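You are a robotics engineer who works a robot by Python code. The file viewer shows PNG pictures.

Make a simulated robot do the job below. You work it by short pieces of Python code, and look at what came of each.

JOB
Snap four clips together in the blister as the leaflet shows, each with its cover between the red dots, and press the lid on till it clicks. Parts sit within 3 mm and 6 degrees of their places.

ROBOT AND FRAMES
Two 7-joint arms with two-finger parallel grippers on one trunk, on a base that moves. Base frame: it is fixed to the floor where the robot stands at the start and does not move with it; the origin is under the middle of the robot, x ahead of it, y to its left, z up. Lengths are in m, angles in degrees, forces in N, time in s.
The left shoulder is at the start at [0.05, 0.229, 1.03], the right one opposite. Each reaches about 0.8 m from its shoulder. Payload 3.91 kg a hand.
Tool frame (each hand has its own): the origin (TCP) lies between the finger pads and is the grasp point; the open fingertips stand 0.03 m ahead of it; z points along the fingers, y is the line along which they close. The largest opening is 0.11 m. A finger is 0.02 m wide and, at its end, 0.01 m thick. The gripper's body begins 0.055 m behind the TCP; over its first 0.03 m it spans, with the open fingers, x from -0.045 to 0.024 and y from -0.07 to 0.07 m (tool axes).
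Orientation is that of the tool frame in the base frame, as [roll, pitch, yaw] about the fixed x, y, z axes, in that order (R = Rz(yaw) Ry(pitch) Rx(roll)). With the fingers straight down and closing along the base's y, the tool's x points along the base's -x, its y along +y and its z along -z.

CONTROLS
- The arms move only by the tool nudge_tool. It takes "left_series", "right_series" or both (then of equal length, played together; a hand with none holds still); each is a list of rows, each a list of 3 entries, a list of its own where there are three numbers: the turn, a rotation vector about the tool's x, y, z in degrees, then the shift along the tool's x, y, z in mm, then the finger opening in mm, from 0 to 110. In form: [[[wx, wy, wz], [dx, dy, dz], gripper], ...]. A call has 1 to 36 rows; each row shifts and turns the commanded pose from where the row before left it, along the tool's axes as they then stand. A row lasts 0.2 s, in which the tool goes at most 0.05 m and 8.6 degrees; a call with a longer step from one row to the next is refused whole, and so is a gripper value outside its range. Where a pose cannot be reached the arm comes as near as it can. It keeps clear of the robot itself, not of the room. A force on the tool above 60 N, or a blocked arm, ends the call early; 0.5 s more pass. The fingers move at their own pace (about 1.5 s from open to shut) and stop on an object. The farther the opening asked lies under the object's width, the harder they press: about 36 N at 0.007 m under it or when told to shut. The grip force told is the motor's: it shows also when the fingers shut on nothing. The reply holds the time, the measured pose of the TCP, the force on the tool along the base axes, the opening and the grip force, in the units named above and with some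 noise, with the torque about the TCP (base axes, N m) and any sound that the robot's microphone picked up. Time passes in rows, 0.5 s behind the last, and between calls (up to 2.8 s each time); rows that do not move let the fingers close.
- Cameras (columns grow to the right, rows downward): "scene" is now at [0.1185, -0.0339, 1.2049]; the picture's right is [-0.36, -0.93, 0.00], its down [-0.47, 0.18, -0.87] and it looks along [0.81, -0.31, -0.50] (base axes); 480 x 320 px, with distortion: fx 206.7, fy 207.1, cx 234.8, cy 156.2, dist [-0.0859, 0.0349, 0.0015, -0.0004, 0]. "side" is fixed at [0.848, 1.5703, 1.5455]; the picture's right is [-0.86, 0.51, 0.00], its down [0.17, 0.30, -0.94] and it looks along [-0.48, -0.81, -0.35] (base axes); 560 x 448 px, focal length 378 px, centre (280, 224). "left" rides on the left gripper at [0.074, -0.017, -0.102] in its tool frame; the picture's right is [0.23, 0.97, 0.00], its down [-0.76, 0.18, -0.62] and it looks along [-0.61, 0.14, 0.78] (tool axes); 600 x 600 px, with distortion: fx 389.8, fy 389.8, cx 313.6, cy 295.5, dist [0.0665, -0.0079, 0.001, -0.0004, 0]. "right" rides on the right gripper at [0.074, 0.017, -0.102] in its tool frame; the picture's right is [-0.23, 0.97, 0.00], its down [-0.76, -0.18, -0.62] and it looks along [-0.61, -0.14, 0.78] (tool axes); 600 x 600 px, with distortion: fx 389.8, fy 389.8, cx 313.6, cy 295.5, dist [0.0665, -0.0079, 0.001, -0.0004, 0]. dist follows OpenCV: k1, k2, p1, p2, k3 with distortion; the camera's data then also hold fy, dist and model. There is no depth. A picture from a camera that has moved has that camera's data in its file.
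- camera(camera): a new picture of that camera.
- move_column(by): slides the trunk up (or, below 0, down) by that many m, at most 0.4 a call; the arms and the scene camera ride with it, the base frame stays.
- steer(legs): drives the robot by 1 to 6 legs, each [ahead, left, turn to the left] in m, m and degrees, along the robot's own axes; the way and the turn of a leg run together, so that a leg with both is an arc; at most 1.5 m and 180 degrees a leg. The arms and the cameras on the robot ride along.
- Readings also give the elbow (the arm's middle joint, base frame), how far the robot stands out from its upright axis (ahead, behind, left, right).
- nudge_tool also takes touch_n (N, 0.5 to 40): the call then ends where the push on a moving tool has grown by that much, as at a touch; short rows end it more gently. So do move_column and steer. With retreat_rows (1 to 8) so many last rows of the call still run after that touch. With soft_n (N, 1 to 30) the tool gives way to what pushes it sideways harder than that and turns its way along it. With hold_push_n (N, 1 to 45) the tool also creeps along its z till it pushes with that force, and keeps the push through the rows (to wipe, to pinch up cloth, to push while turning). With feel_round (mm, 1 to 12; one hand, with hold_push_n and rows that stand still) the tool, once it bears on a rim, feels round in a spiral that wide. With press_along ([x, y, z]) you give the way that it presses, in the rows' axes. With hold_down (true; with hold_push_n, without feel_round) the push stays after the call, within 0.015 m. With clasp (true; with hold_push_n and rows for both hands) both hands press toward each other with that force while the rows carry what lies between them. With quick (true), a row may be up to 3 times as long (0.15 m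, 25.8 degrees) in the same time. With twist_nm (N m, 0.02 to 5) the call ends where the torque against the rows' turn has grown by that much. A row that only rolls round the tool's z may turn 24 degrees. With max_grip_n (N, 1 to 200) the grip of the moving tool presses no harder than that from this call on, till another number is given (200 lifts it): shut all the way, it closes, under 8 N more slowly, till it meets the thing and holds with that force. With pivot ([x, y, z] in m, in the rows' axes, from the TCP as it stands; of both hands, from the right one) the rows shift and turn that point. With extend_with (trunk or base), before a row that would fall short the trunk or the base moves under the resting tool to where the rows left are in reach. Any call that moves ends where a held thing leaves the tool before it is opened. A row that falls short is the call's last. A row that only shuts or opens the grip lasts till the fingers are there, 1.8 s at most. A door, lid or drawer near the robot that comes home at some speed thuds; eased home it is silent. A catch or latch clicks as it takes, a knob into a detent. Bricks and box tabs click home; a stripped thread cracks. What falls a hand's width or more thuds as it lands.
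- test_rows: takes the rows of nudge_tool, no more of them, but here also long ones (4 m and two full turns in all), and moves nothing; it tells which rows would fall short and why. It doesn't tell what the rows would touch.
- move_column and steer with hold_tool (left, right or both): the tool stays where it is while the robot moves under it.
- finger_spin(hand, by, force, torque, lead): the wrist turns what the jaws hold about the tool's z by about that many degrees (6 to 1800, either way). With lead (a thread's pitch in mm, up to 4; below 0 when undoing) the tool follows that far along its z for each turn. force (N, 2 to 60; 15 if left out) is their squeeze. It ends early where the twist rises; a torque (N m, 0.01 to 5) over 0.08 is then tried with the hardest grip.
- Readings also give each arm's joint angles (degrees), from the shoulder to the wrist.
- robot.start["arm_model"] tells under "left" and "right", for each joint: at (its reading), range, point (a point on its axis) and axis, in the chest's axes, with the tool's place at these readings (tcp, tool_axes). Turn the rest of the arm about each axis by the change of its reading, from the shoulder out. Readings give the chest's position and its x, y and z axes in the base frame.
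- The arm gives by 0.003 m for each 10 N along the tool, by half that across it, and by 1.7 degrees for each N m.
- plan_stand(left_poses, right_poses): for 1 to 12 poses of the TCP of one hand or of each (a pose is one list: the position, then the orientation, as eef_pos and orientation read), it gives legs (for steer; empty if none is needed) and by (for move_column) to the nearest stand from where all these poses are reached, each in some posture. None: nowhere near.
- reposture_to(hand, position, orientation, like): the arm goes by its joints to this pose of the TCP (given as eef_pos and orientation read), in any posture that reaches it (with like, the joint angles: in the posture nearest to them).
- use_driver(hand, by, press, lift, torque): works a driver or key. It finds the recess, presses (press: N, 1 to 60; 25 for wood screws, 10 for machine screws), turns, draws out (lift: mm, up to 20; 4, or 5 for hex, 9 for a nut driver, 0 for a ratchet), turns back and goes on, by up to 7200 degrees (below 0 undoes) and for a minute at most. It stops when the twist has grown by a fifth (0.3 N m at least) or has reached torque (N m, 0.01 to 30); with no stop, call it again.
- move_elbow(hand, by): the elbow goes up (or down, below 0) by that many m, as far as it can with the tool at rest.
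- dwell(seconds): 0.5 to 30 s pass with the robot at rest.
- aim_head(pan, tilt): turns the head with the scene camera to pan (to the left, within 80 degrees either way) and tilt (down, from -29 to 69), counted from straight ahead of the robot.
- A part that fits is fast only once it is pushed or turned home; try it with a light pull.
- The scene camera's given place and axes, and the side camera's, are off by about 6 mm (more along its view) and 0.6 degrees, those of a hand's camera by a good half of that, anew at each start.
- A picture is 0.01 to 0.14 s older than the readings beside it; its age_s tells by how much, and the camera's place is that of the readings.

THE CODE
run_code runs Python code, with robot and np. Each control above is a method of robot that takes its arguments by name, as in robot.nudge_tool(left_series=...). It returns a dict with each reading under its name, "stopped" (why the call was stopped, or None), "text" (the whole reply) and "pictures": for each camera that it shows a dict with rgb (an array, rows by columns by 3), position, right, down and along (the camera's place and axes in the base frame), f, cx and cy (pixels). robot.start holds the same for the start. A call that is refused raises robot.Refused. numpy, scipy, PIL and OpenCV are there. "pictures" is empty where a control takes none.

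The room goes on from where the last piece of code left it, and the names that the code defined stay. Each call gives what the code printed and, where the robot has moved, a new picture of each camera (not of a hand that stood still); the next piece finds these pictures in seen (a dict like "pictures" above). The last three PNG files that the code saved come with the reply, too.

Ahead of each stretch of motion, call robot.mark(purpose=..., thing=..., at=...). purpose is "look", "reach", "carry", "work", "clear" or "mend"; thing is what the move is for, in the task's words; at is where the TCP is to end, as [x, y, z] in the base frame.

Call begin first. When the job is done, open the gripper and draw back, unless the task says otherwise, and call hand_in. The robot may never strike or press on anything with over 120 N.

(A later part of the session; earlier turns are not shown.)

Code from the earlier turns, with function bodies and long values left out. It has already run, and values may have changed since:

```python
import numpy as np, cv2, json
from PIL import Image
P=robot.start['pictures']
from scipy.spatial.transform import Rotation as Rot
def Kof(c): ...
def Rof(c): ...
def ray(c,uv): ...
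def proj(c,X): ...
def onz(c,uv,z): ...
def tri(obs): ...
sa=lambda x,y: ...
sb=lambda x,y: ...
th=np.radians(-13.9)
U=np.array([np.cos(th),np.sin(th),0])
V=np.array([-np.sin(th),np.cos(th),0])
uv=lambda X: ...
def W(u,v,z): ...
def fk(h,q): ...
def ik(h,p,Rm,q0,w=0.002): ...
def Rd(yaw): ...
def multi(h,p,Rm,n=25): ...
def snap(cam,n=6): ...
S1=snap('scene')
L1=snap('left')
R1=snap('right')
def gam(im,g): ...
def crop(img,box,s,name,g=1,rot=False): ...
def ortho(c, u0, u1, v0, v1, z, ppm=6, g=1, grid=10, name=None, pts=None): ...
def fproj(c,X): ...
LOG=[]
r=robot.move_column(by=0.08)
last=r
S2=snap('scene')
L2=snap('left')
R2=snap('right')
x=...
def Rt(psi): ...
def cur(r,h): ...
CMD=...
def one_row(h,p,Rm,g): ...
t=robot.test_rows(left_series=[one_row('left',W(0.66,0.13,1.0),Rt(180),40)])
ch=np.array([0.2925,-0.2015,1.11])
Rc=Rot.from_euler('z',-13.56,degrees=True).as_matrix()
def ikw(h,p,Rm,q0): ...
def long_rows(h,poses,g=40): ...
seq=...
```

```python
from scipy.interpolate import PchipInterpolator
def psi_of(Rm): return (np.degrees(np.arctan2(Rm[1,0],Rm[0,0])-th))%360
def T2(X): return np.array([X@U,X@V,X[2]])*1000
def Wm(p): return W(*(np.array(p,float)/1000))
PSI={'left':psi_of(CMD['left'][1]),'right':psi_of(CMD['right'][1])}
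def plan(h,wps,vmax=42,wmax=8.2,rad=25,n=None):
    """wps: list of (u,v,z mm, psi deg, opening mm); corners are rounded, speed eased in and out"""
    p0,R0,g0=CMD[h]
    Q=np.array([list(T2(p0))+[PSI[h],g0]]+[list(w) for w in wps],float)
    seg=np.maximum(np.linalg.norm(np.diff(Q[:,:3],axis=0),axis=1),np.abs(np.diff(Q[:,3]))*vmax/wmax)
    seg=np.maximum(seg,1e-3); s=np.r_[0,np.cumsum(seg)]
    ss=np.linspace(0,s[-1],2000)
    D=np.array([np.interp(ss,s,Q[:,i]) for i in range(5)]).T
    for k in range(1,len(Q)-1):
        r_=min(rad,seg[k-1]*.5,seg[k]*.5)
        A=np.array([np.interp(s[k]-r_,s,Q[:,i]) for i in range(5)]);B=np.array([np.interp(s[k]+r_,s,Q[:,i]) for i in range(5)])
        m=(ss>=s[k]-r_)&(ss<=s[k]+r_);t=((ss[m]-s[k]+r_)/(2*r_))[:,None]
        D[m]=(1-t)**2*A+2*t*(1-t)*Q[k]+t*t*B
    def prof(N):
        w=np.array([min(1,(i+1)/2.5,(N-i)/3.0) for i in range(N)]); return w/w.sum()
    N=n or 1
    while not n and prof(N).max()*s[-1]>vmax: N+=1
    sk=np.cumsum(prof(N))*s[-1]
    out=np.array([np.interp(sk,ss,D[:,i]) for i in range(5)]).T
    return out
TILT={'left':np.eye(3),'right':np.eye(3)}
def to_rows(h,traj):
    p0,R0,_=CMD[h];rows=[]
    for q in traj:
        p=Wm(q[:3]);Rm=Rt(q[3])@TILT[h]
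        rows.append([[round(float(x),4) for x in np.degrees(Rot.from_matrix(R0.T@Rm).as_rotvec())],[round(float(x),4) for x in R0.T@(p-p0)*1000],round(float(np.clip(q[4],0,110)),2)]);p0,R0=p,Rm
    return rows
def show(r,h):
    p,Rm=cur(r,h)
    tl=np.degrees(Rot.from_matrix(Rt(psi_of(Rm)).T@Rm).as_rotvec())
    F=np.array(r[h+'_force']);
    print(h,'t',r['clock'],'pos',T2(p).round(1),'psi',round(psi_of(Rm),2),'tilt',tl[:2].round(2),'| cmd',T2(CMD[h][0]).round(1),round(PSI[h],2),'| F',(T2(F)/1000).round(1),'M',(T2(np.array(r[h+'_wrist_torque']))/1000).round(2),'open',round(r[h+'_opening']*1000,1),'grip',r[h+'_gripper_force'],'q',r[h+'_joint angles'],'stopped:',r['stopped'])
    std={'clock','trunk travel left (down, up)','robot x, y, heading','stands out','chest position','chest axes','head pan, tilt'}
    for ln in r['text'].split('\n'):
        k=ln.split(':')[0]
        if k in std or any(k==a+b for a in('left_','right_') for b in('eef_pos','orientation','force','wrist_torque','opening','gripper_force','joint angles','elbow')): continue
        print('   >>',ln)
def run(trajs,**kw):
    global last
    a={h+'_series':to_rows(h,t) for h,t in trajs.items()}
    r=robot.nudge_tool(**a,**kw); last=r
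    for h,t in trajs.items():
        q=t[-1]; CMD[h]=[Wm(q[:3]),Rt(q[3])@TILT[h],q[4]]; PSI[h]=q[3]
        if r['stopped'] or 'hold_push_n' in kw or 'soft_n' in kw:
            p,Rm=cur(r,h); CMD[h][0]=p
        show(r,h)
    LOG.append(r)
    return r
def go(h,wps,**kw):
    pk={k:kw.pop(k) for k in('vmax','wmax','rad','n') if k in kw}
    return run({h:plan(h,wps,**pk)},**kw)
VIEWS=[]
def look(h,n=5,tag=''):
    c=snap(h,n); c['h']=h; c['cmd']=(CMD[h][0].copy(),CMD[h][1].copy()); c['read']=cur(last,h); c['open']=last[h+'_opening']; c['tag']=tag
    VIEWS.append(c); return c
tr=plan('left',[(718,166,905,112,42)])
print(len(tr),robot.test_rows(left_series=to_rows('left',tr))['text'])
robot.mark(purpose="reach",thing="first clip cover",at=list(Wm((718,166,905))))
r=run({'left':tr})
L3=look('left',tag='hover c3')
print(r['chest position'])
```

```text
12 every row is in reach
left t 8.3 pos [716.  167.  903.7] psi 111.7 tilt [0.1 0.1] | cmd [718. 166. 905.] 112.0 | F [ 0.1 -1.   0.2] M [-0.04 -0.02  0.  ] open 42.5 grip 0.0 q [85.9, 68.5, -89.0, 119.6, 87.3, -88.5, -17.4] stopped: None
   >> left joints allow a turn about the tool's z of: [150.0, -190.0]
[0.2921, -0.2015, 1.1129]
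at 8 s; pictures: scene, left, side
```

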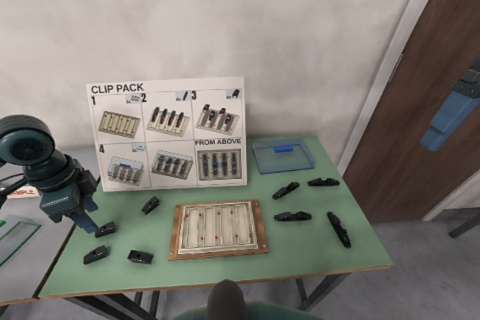

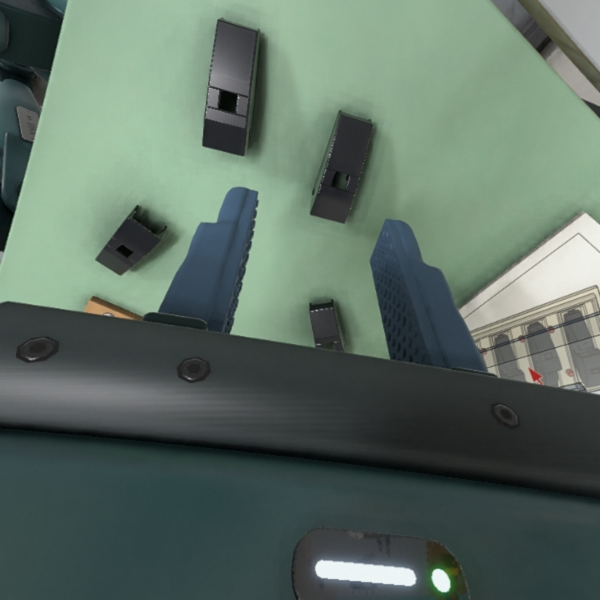

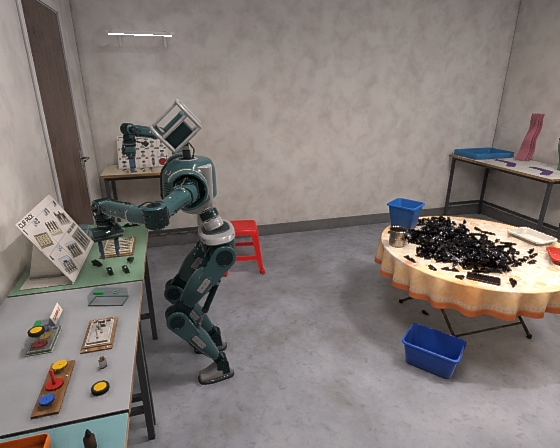

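```python
q0=np.array(last['right_joint angles'])
for tgt in [(705,-397,940)]:
  for like in ([95,69,-95,124,90,-90,51],[95,69,-95,124,-90,90,-129]):
    q1=ikw('right',Wm(tgt),Rt(184.7),like)[0]; print(q1)
    for t in np.linspace(0,1,9):
        p,Rm,pts=fk('right',q0+(q1-q0)*t)
        print('  ',T2(Rc@p+ch).round(),'z axis',(Rm[:,2]).round(2),'elbow',T2(Rc@pts[3]+ch).round())
crop(L3['rgbf'],(80,0,400,290),4,'a.png',0.55,True)
```

```text
[ 98.  68. -95. 123.  94. -90.  51.]
   [ 635. -458. 1129.] z axis [ 0. -0. -1.] elbow [ 400. -632. 1248.]
   [ 653. -391. 1139.] z axis [ 0.12  0.57 -0.81] elbow [ 380. -646. 1216.]
   [ 688. -357. 1194.] z axis [ 0.3   0.89 -0.35] elbow [ 374. -656. 1181.]
   [ 741. -374. 1245.] z axis [0.52 0.85 0.1 ] elbow [ 381. -662. 1147.]
   [ 802. -416. 1243.] z axis [0.77 0.59 0.25] elbow [ 399. -664. 1120.]
   [ 851. -436. 1176.] z axis [0.93 0.36 0.03] elbow [ 426. -662. 1103.]
   [ 856. -420. 1074.] z axis [ 0.87  0.26 -0.41] elbow [ 458. -655. 1098.]
   [ 801. -395.  982.] z axis [ 0.53  0.2  -0.83] elbow [ 491. -646. 1106.]
   [ 707. -397.  941.] z axis [ 0.    0.01 -1.  ] elbow [ 519. -633. 1127.]
[  99.   68.  -96.  123.  -86.   90. -129.]
   [ 635. -458. 1129.] z axis [ 0. -0. -1.] elbow [ 400. -632. 1248.]
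   [ 635. -487. 1104.] z axis [ 0.02  0.07 -1.  ] elbow [ 380. -646. 1216.]
   [ 639. -501. 1072.] z axis [ 0.03  0.13 -0.99] elbow [ 374. -656. 1181.]
   [ 647. -499. 1040.] z axis [ 0.03  0.19 -0.98] elbow [ 381. -662. 1147.]
   [ 660. -484. 1010.] z axis [ 0.02  0.23 -0.97] elbow [ 399. -664. 1120.]
   [ 674. -460.  985.] z axis [-0.    0.24 -0.97] elbow [ 427. -662. 1103.]
   [ 687. -433.  965.] z axis [-0.02  0.2  -0.98] elbow [ 459. -655. 1099.]
   [ 697. -410.  951.] z axis [-0.02  0.12 -0.99] elbow [ 491. -646. 1107.]
   [ 707. -398.  941.] z axis [ 0.  0. -1.] elbow [ 519. -633. 1129.]
at 8 s; pictures: a.png
```

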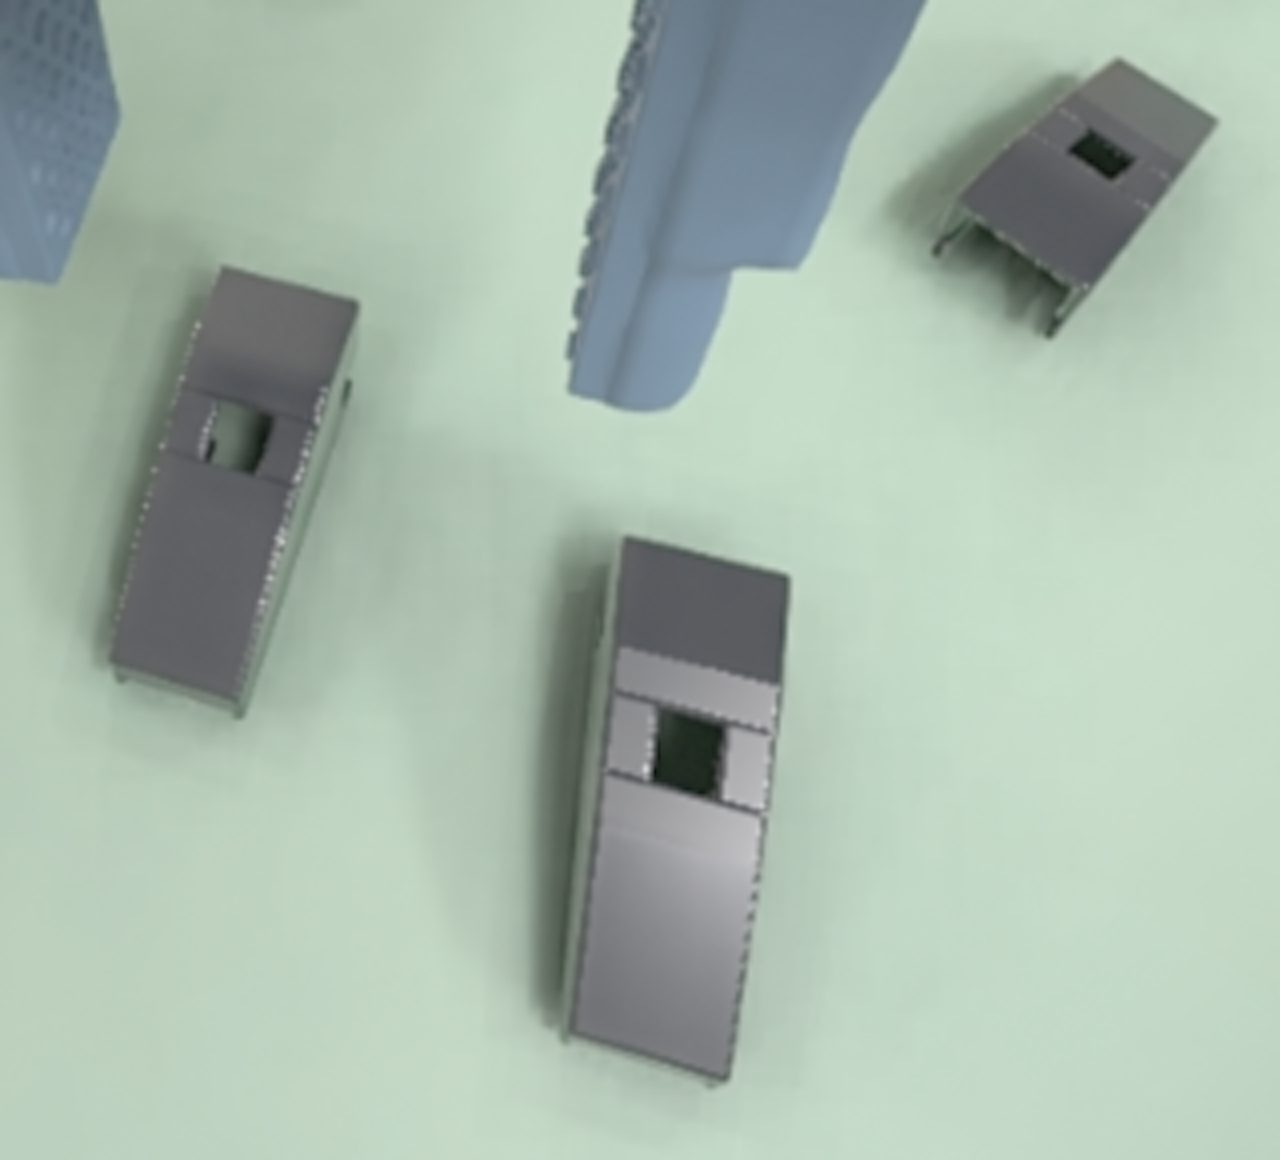

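```python
tg=(701,-397.5,905)
robot.mark(purpose="reach",thing="first clip body",at=list(Wm(tg)))
r=robot.reposture_to(hand='right',position=list(Wm(tg)),orientation=[180,0,184.7-13.9],like=[88,69,-94,123,-93,86,-129]); last=r
CMD['right']=[Wm(tg),Rt(184.7),110.];PSI['right']=184.7
show(r,'right')
R3=look('right',tag='hover b4')
ortho(R3,0.62,0.75,-0.44,-0.36,0.803,8,g=0.55,name='a.png')
crop(R3['rgbf'],(150,0,600,350),3,'b.png',0.55,True)
```

```text
right t 12.3 pos [ 701.  -397.1  904.7] psi 184.7 tilt [0.  0.1] | cmd [ 701.  -397.5  905. ] 184.7 | F [0.  0.2 0.2] M [-0.    0.01  0.01] open 110.3 grip 0.0 q [85.4, 68.6, -88.4, 124.1, -92.8, 88.8, -128.9] stopped: None
at 12 s; pictures: scene, right, side, a.png, b.png
```

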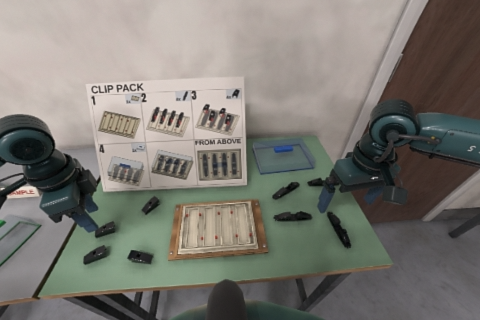

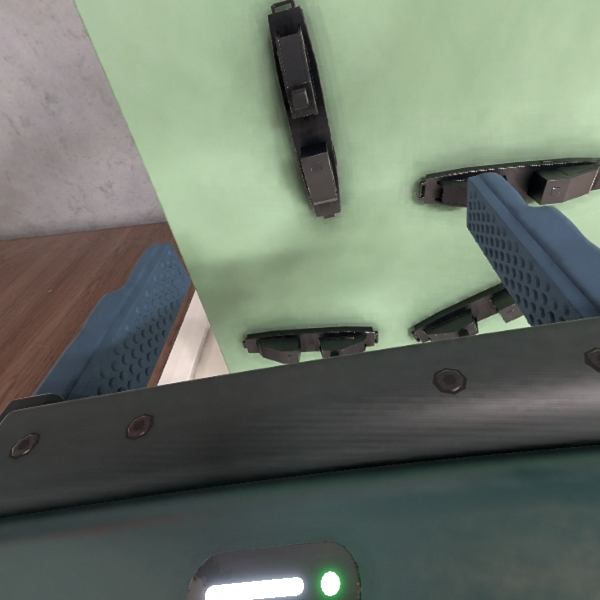

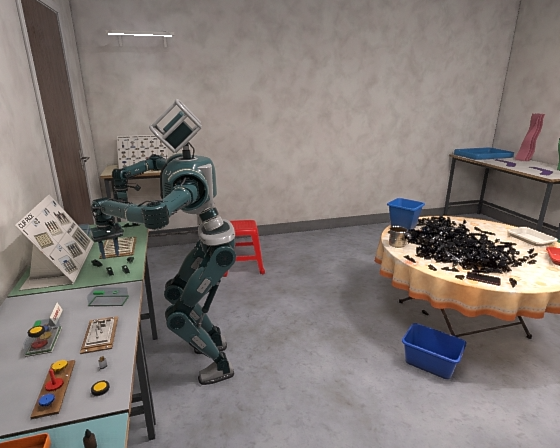

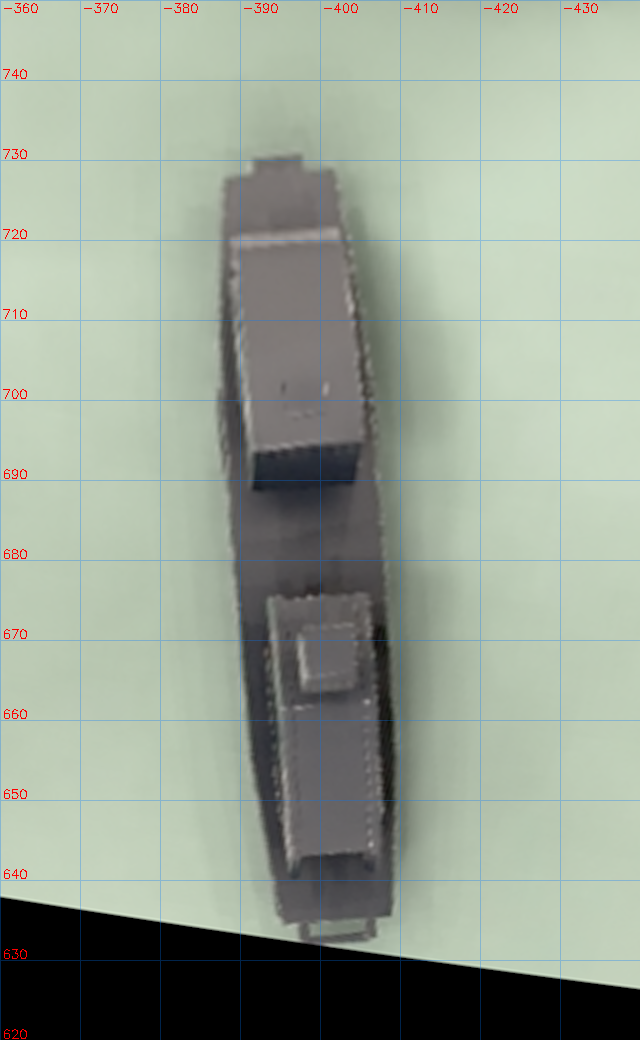

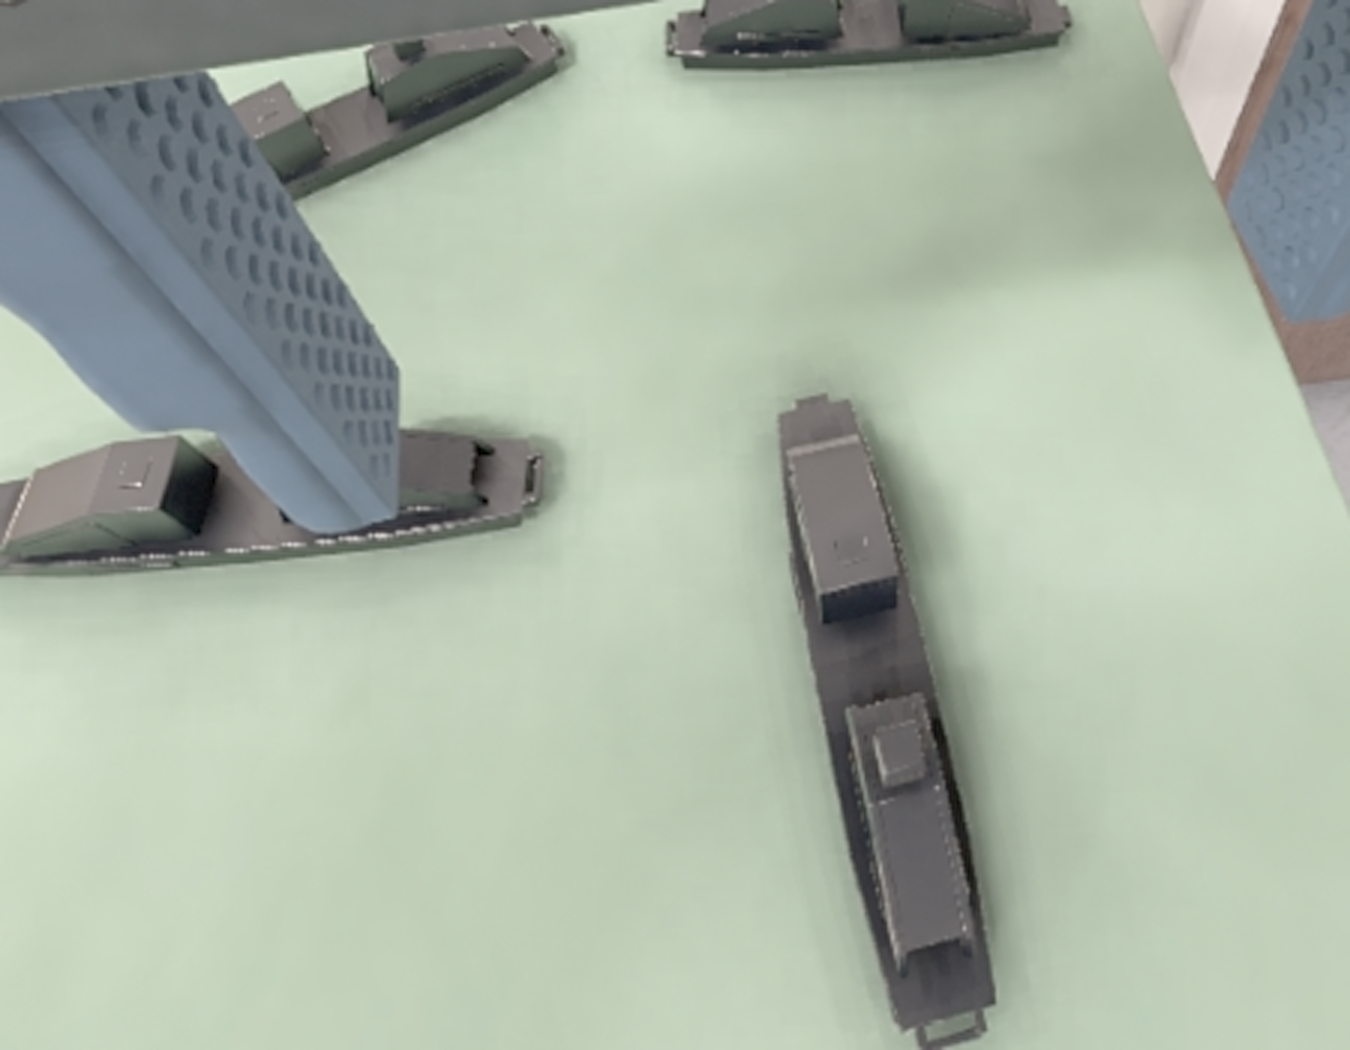

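```python
def zoom(c,box,s,g=1,step=10,pts=None,lines=None):
    x0,y0,x1,y1=box
    img=c.get('rgbf',c['rgb']).astype(np.float32)
    M=np.array([[1/s,0,x0],[0,1/s,y0]],np.float32)
    im=cv2.warpAffine(img,M,(int((x1-x0)*s),int((y1-y0)*s)),flags=cv2.INTER_CUBIC|cv2.WARP_INVERSE_MAP)
    im=np.ascontiguousarray(gam(np.clip(im,0,255),g))
    if step:
        ov=im.copy()
        for x in range(int(np.ceil(x0/step))*step,x1,step):
            X=int((x-x0)*s);cv2.line(ov,(X,0),(X,im.shape[0]),(255,255,0),1)
        for y in range(int(np.ceil(y0/step))*step,y1,step):
            Y=int((y-y0)*s);cv2.line(ov,(0,Y),(im.shape[1],Y),(255,255,0),1)
        im=cv2.addWeighted(im,0.75,ov,0.25,0)
        for x in range(int(np.ceil(x0/step))*step,x1,step): cv2.putText(im,str(x),(int((x-x0)*s)+2,12),0,0.42,(255,0,0),1)
        for y in range(int(np.ceil(y0/step))*step,y1,step): cv2.putText(im,str(y),(2,int((y-y0)*s)-2),0,0.42,(255,0,0),1)
    if pts is not None:
        for p in pts: cv2.circle(im,(int((p[0]-x0)*s*16),int((p[1]-y0)*s*16)),2*16,(255,0,0),-1,cv2.LINE_AA,4)
    if lines is not None:
        for a,b in lines: cv2.line(im,(int((a[0]-x0)*s*16),int((a[1]-y0)*s*16)),(int((b[0]-x0)*s*16),int((b[1]-y0)*s*16)),(255,40,40),1,cv2.LINE_AA,4)
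    return im
def save(ims,name):
    if isinstance(ims,list):
        H=max(i.shape[0] for i in ims); ims=np.hstack([np.pad(i,((0,H-i.shape[0]),(0,6),(0,0))) for i in ims])
    Image.fromarray(ims).save(name)
def toolcam(c):
    p,Rm=c['read']; return Rm.T@(c['position']-p),Rm.T@Rof(c)
for c in (R3,L3): print(toolcam(c)[0].round(4),toolcam(c)[1].round(4))
# nominal
def nominal(h):
    s=1 if h=='right' else -1
    pos=np.array([0.074,0.017*s,-0.102])
    Rs=[]
    if h=='right': srcs=[(P['right'],Rd(179.95)),(R1,Rd(166.35)),(R2,Rd(166.35)),(R3,Rt(184.7))]
    else: srcs=[(P['left'],Rd(179.95)),(L1,Rd(166.45)),(L2,Rd(166.45)),(L3,Rt(111.8))]
    Rm=Rot.from_matrix([Rr.T@Rof(c) for c,Rr in srcs]).mean().as_matrix()
    return pos,Rm
NOM={h:nominal(h) for h in('left','right')};print(NOM)
def tcam(h,c,he=None):
    pos,Rm=he or NOM[h]; d=dict(c); d.update(position=pos,right=Rm[:,0],down=Rm[:,1],along=Rm[:,2]); return d
def fl(c,h,op,he=None):
    t=tcam(h,c,he);ln=[]
    for s in(-1,1):
        q=np.array([[0.01,s*op/2,-0.02],[0.01,s*op/2,0.03],[-0.01,s*op/2,0.03],[-0.01,s*op/2,-0.02],[0.01,s*op/2,0.03],[0.01,s*(op/2+.01),0.03]]);p=fproj(t,q)
        ln+=[(p[0],p[1]),(p[1],p[2]),(p[2],p[3]),(p[4],p[5])]
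    return ln
save([zoom(R2,(110,230,210,350),7,0.6,lines=fl(R2,'right',.1103)),zoom(R2,(450,160,550,280),7,0.6,lines=fl(R2,'right',.1103))],'a.png')
save([zoom(L3,(180,170,280,290),7,0.6,lines=fl(L3,'left',.0425)),zoom(L3,(355,205,455,325),7,0.6,lines=fl(L3,'left',.0425))],'b.png')
save([zoom(L2,(85,150,185,270),7,0.6,lines=fl(L2,'left',.1098)),zoom(L2,(430,220,530,340),7,0.6,lines=fl(L2,'left',.1098))],'c.png')
```

```text
[ 0.074   0.0153 -0.1016] [[-2.276e-01 -7.620e-01 -6.063e-01]
 [ 9.738e-01 -1.776e-01 -1.424e-01]
 [ 8.000e-04 -6.228e-01  7.824e-01]]
[ 0.0711 -0.0171 -0.1022] [[ 2.295e-01 -7.612e-01 -6.066e-01]
 [ 9.733e-01  1.798e-01  1.425e-01]
 [ 6.000e-04 -6.231e-01  7.821e-01]]
{'left': (array([ 0.074, -0.017, -0.102]), array([[ 2.28038658e-01, -7.61897764e-01, -6.06226168e-01],
       [ 9.73651802e-01,  1.78912687e-01,  1.41394547e-01],
       [ 7.33363124e-04, -6.22496625e-01,  7.82622140e-01]])), 'right': (array([ 0.074,  0.017, -0.102]), array([[-2.26892099e-01, -7.62248265e-01, -6.06215768e-01],
       [ 9.73919847e-01, -1.77370784e-01, -1.41491118e-01],
       [ 3.26393378e-04, -6.22508785e-01,  7.82612744e-01]]))}
at 12 s; pictures: a.png, b.png, c.png
```

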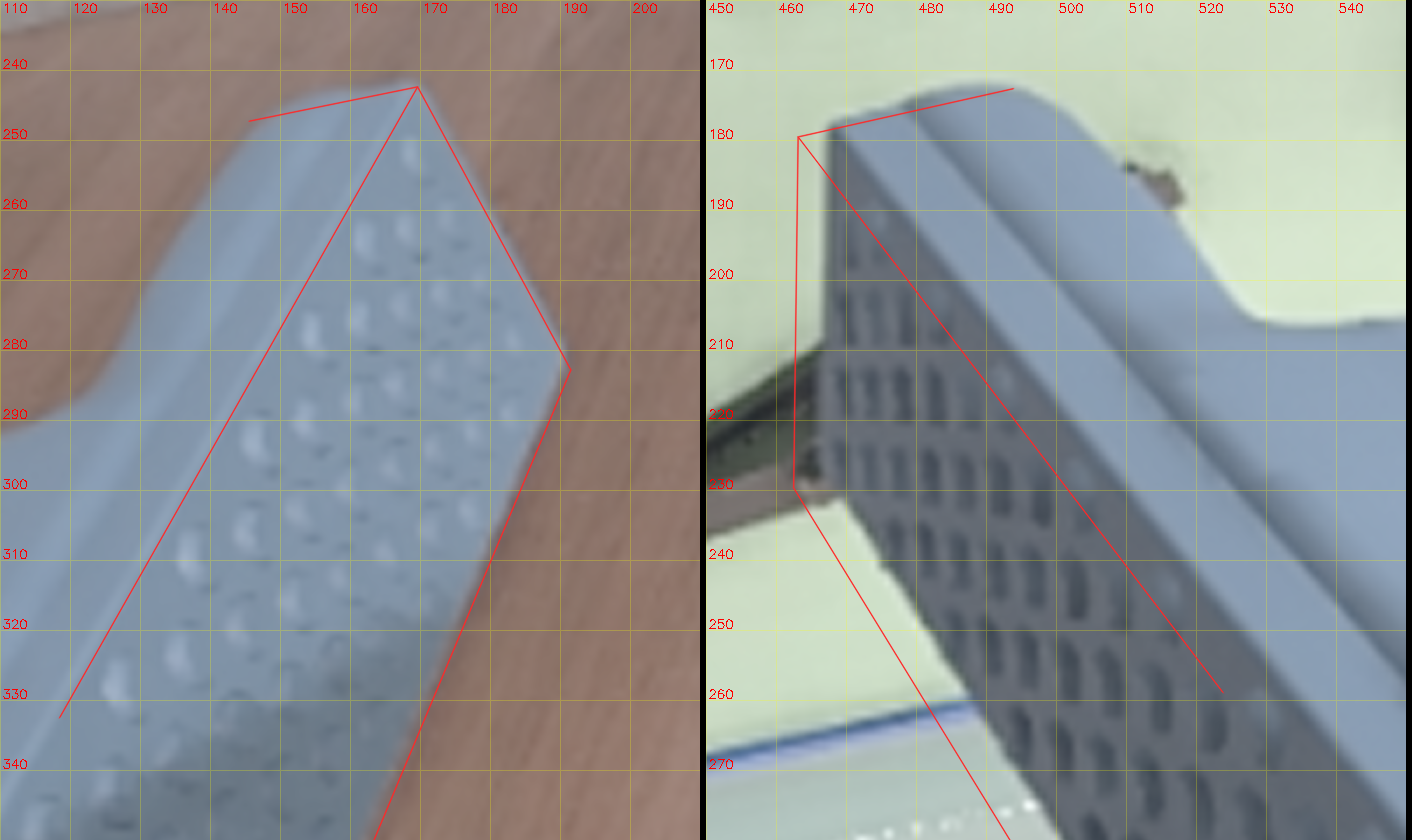

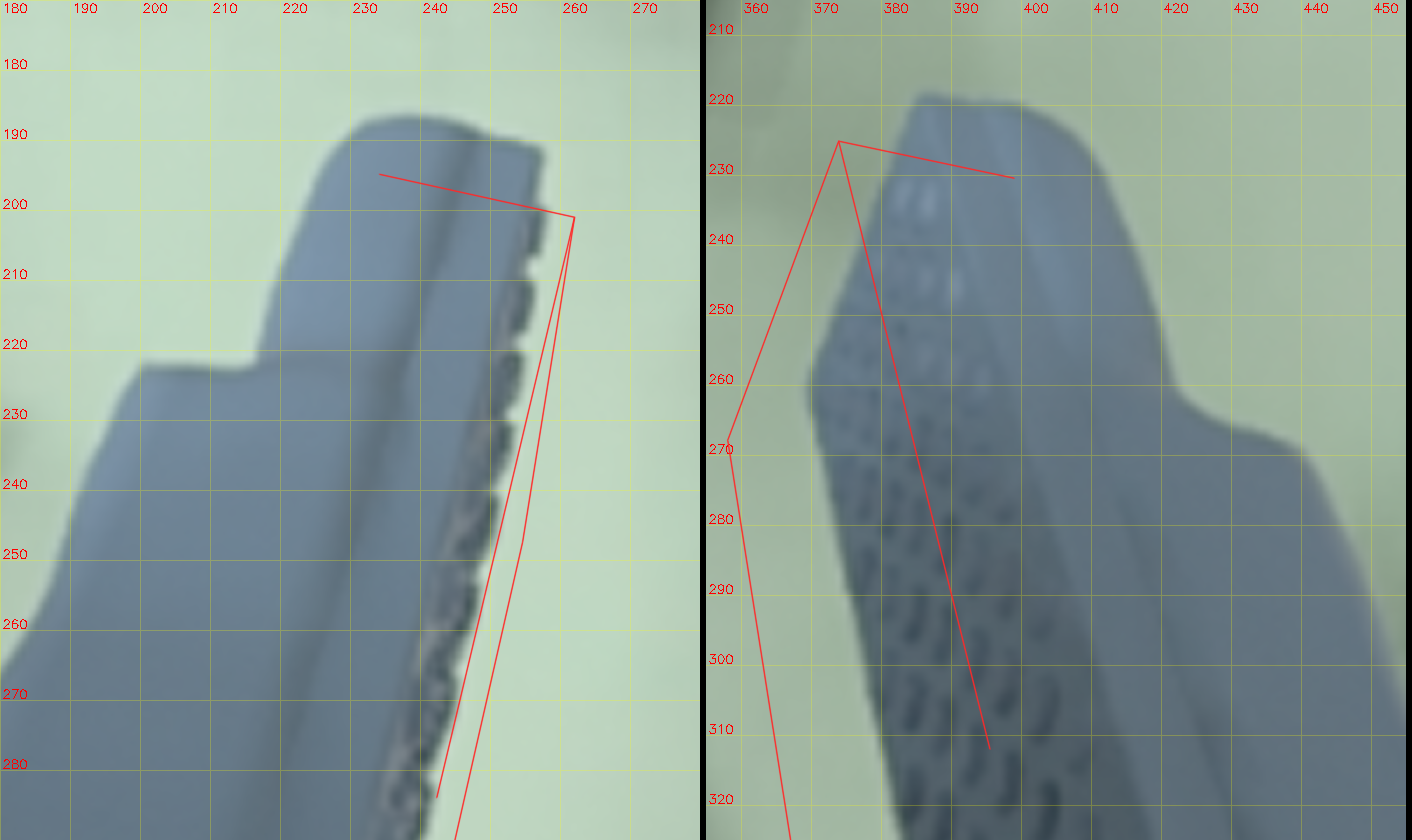

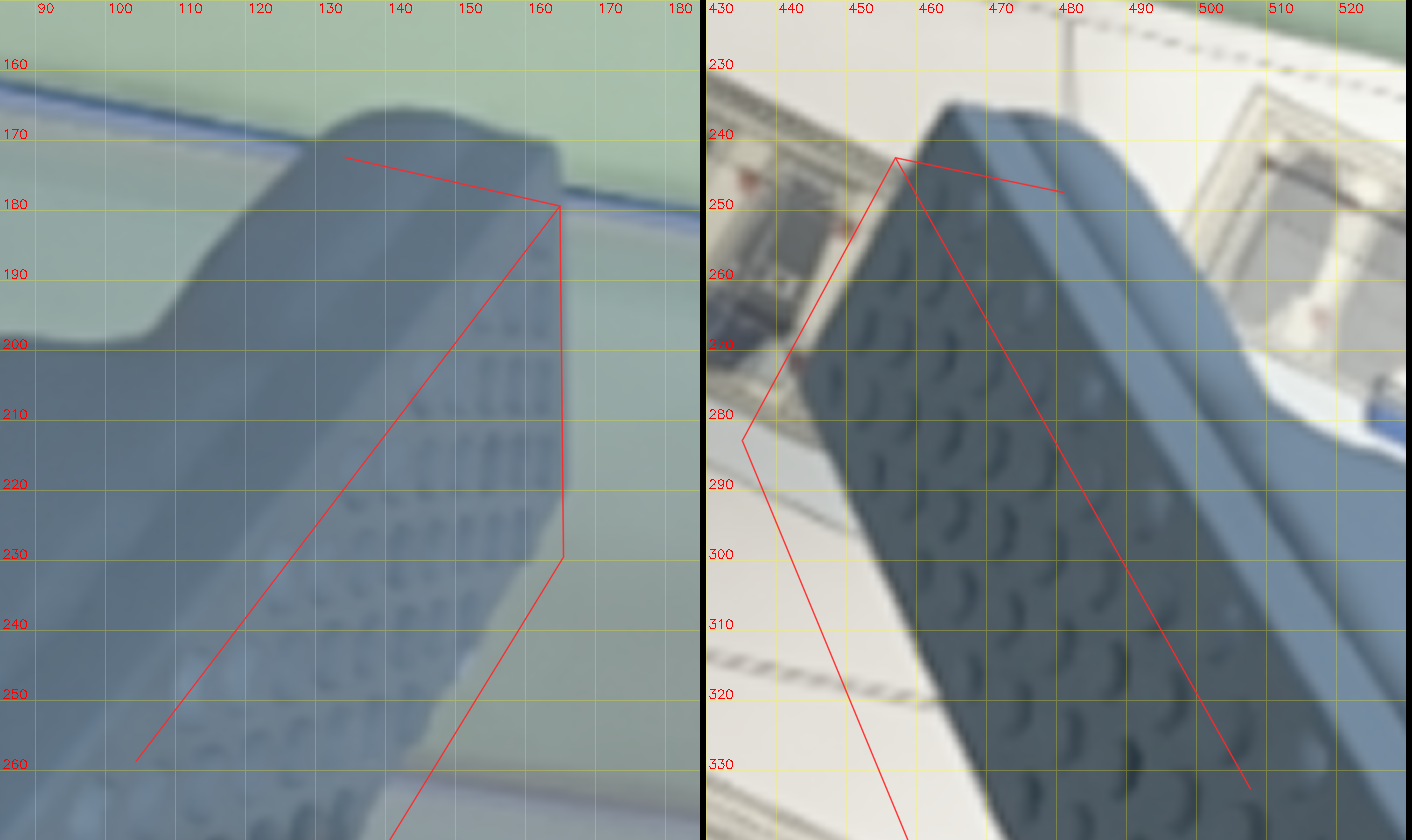

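```python
_plan=plan
def plan(h,wps,vmax=42,wmax=8.2,rad=25,n=None):
    out=_plan(h,wps,vmax,wmax,rad,n)
    # opening as steps: each row asks for the opening of the waypoint it is heading to
    tmp=[list(w[:4])+[i+1] for i,w in enumerate(wps)]
    g0=CMD[h][2];CMD[h][2]=0
    idx=_plan(h,tmp,vmax,wmax,rad,n)[:,4];CMD[h][2]=g0
    out[:,4]=[wps[min(len(wps)-1,max(0,int(np.ceil(i-1e-6))-1))][4] for i in idx]
    return out
def still(tr,g,n=1):
    q=tr[-1].copy();q[4]=g;return np.vstack([tr]+[q]*n)
g=(700,-397.8,839,184.5,34)
tr=still(plan('right',[g],vmax=14),0)
print(tr.round(1))
robot.mark(purpose="reach",thing="first clip body",at=list(Wm(g[:3])))
r=run({'right':tr})
R4=look('right',tag='grip b4')
save(zoom(R4,(200,0,440,340),3.5,0.55,step=20),'a.png')
```

```text
[[ 700.9 -397.5  899.9  184.7   34. ]
 [ 700.8 -397.6  889.8  184.7   34. ]
 [ 700.6 -397.6  877.1  184.6   34. ]
 [ 700.4 -397.7  864.4  184.6   34. ]
 [ 700.2 -397.7  851.7  184.5   34. ]
 [ 700.1 -397.8  843.2  184.5   34. ]
 [ 700.  -397.8  839.   184.5   34. ]
 [ 700.  -397.8  839.   184.5    0. ]]
right t 14.8 pos [ 699.9 -398.3  839.1] psi 184.3 tilt [0.  0.1] | cmd [ 700.  -397.8  839. ] 184.5 | F [0.3 0.4 0.1] M [ 0.02 -0.06  0.  ] open 0.0 grip 25.3 q [77.2, 67.6, -92.5, 122.1, -101.7, 80.7, -128.4] stopped: None
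   >> right joints allow a turn about the tool's z of: [300.0, -40.0]
at 15 s; pictures: scene, right, side, a.png
```

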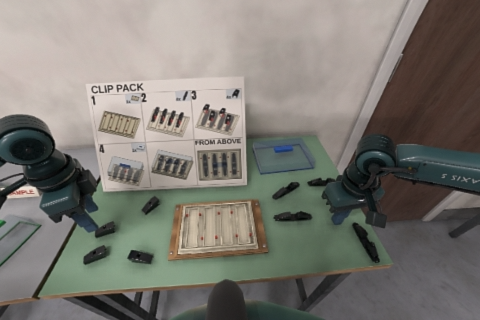

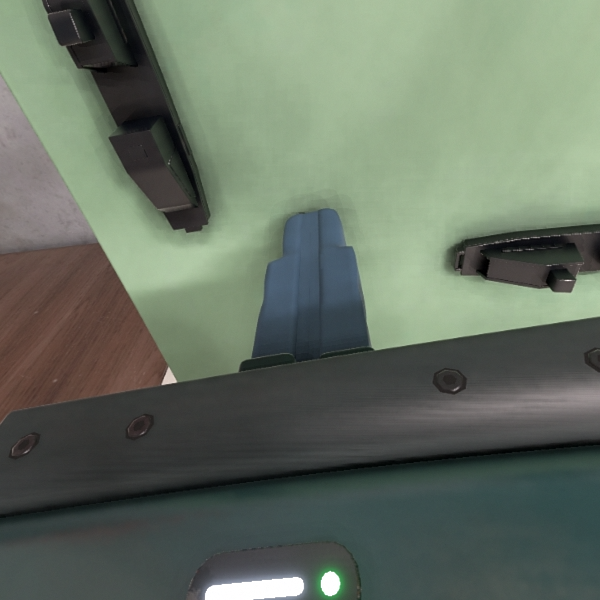

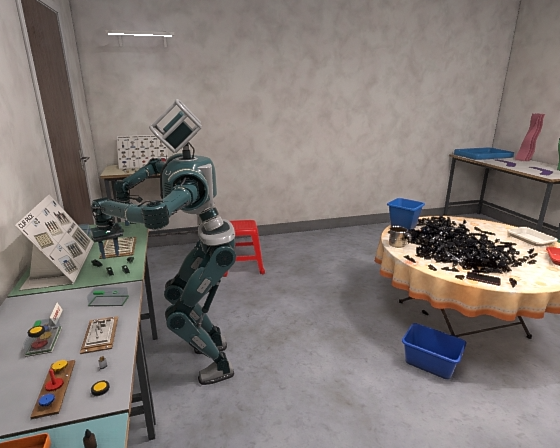

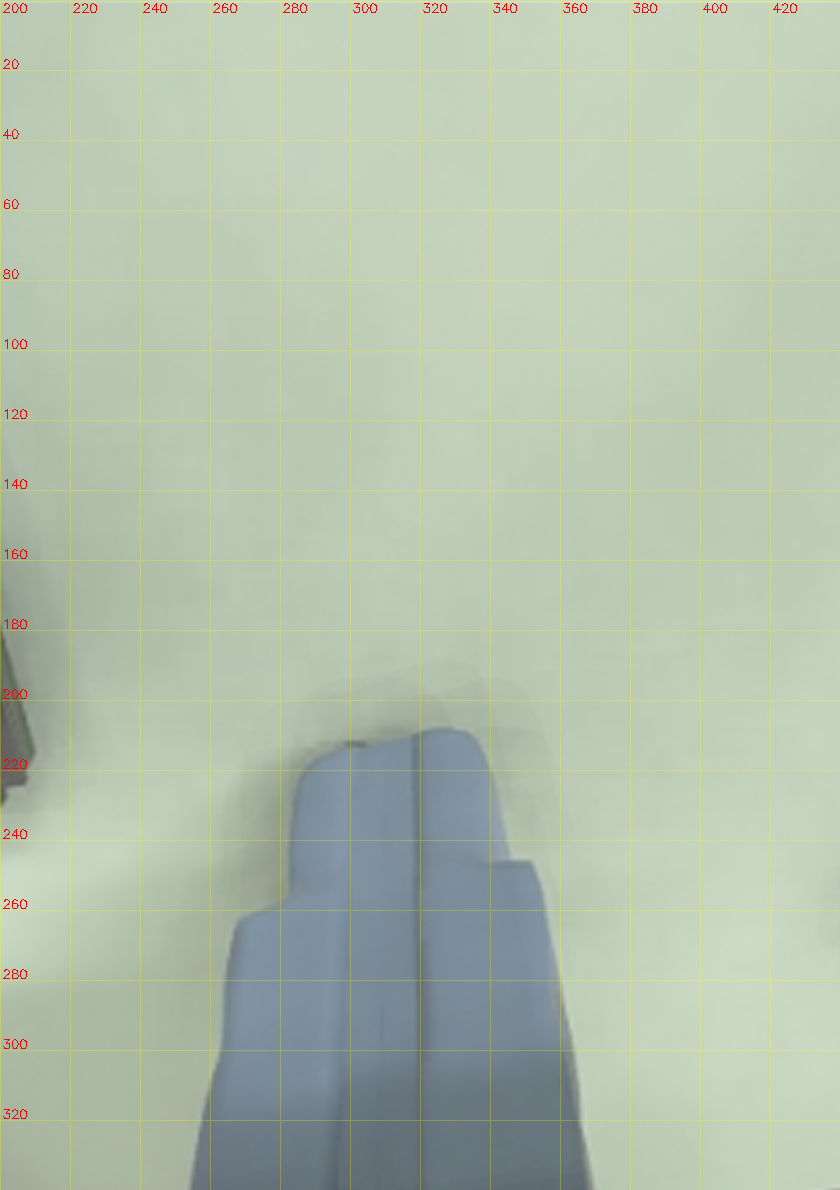

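```python
print(r['text'])
S4=snap('scene')
save([ortho(R4,0.63,0.76,-0.49,-0.41,0.803,7,g=0.55),ortho(S4,0.61,0.76,-0.50,-0.41,0.803,6,g=0.55)],'a.png')
save([zoom(R4,(440,210,600,310),5,0.5),zoom(R3,(405,150,505,220),7,0.5)],'b.png')
save(zoom(R4,(30,0,230,250),5,0.5,step=20),'c.png')
```

```text
clock: 14.8
left_eef_pos: [0.7353, -0.0102, 0.9037]
left_orientation: [-179.9, -0.1, 97.8]
left_force: [0.0, 0.1, 0.3]
left_wrist_torque: [0.02, 0.01, 0.0]
left_opening: 0.0425
left_gripper_force: 0.0
left_joint angles: [87.4, 68.5, -90.8, 119.6, 87.6, -87.9, -17.3]
left_elbow: [0.5897, 0.2498, 1.1072]
right_eef_pos: [0.5837, -0.5548, 0.8391]
right_orientation: [-180.0, -0.1, 170.4]
right_force: [0.4, 0.3, 0.1]
right_wrist_torque: [0.01, -0.06, 0.0]
right_opening: 0.0
right_gripper_force: 25.3
right_joint angles: [77.2, 67.6, -92.5, 122.1, -101.7, 80.7, -128.4]
right_elbow: [0.3509, -0.7384, 1.0821]
right joints allow a turn about the tool's z of: [300.0, -40.0]
trunk travel left (down, up): [-0.33, 0.173]
robot x, y, heading: [0.2924, -0.1989, -13.8]
stands out: [0.446, 0.295, 0.572, 0.57]
chest position: [0.2921, -0.2015, 1.1128]
chest axes: [[0.9721, -0.2345, 0.0], [0.2345, 0.9721, 0.0], [0.0, 0.0, 1.0]]
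head pan, tilt: [-5.1, 41.9]
at 15 s; pictures: a.png, b.png, c.png
```

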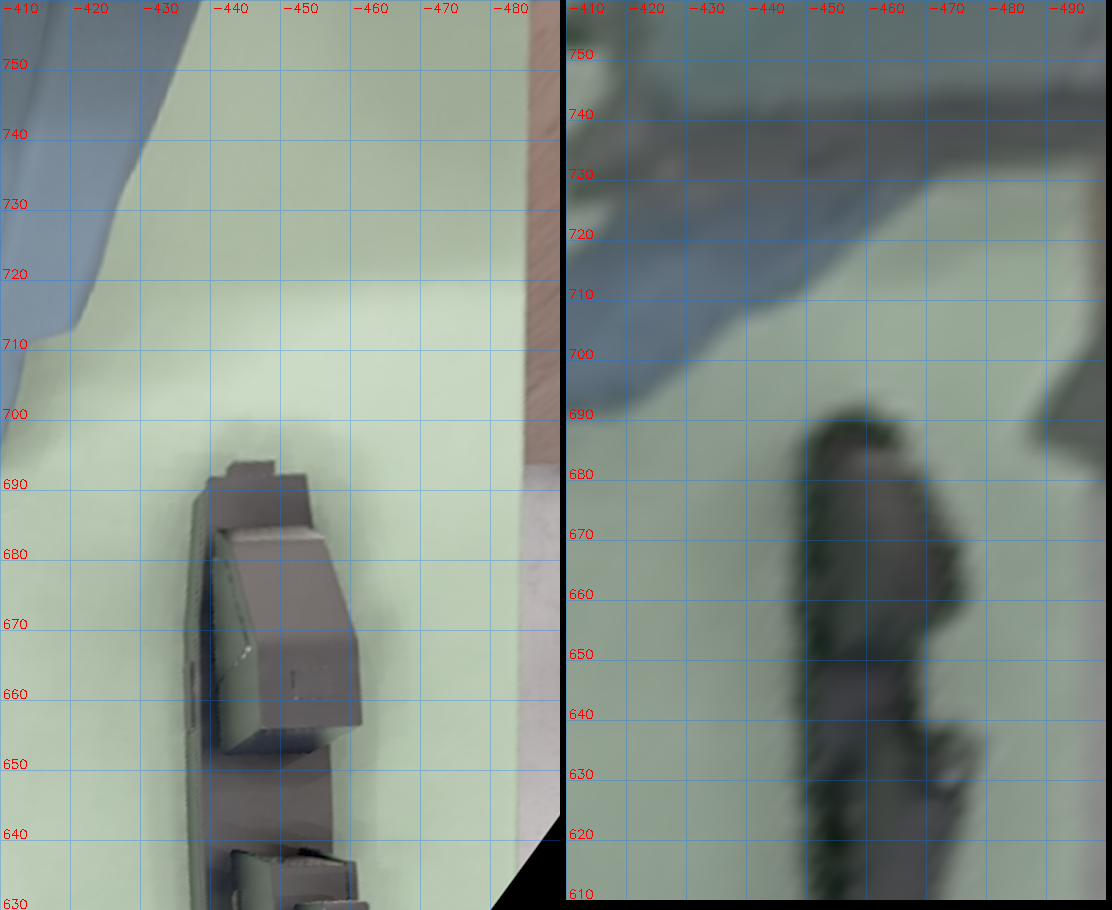

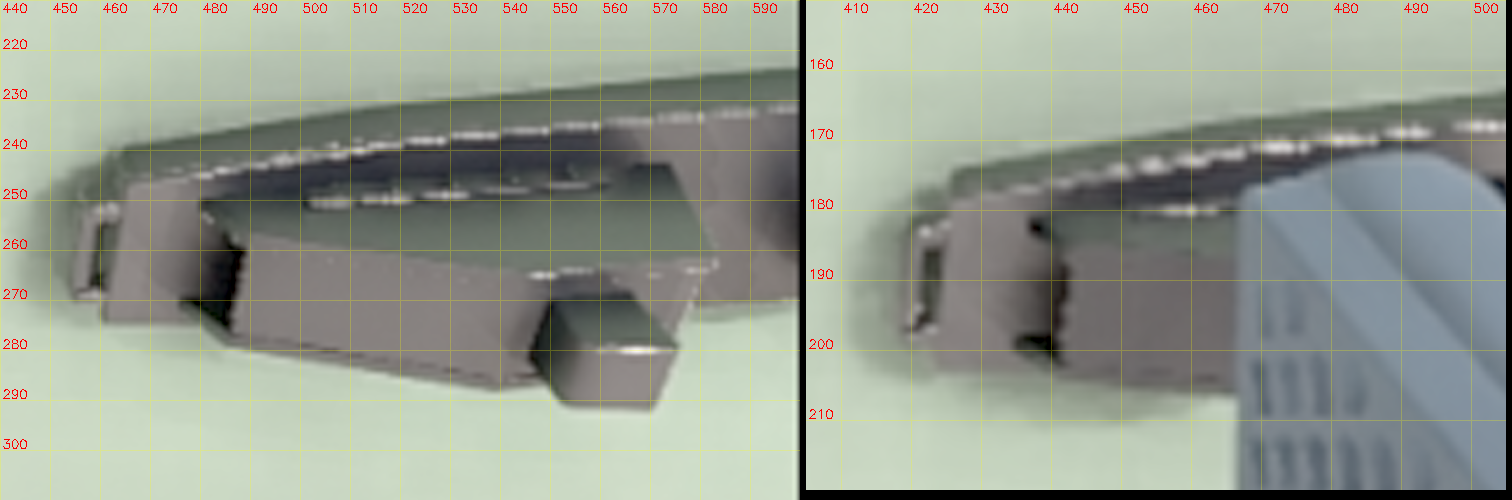

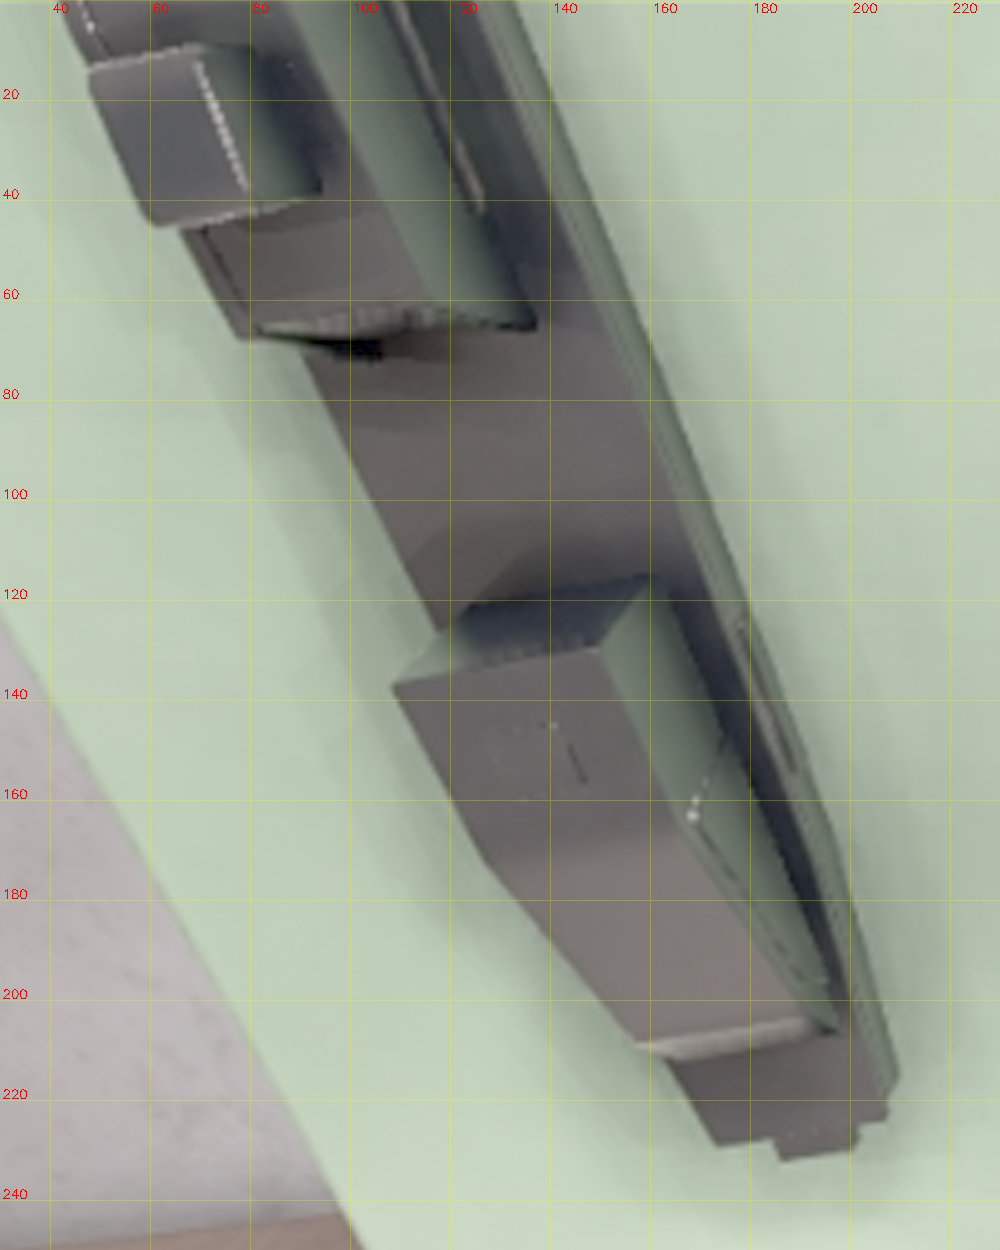

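```python
def T3(obs):
    X,e=tri(obs); return T2(X).round(1),[tuple(x) for x in e]
print('bottom',T3([(R4,(463,239.5)),(R3,(425.5,174))]))
print('top',T3([(R4,(465,246.5)),(R3,(425.5,179))]))
print('far',T3([(R4,(460,274.5)),(R3,(423.5,203))]))
print('loop',T3([(R4,(454,270)),(R3,(418,198))]))
print(T2(R3['position']),T2(R4['position']),toolcam(R4))
save([zoom(R1,(450,150,590,200),7,0.5),],'a.png')
save([zoom(R2,(425,110,545,165),8,0.5),],'b.png')
save([zoom(R3,(500,150,600,215),10,0.5),],'c.png')
```

```text
bottom (array([ 712.2, -341.9,  805.5]), [(np.float64(0.4), np.float64(-0.2)), (np.float64(-0.3), np.float64(0.2))])
top (array([ 713.1, -342.5,  809.4]), [(np.float64(-0.2), np.float64(0.1)), (np.float64(0.2), np.float64(-0.1))])
far (array([ 726.8, -343. ,  808.7]), [(np.float64(-0.0), np.float64(0.0)), (np.float64(0.0), np.float64(-0.0))])
loop (array([ 721.9, -346.6,  811.7]), [(np.float64(-0.2), np.float64(0.1)), (np.float64(0.1), np.float64(-0.1))])
[ 626.22795145 -387.92221233 1006.4       ] [ 625.84064529 -387.60599415  939.7       ] (array([ 0.07320787,  0.01624801, -0.10047238]), array([[-0.22494895, -0.76206771, -0.60716618],
       [ 0.97436834, -0.17460928, -0.14183768],
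       [ 0.00207307, -0.62350975,  0.78181283]]))
at 15 s; pictures: a.png, b.png, c.png
```

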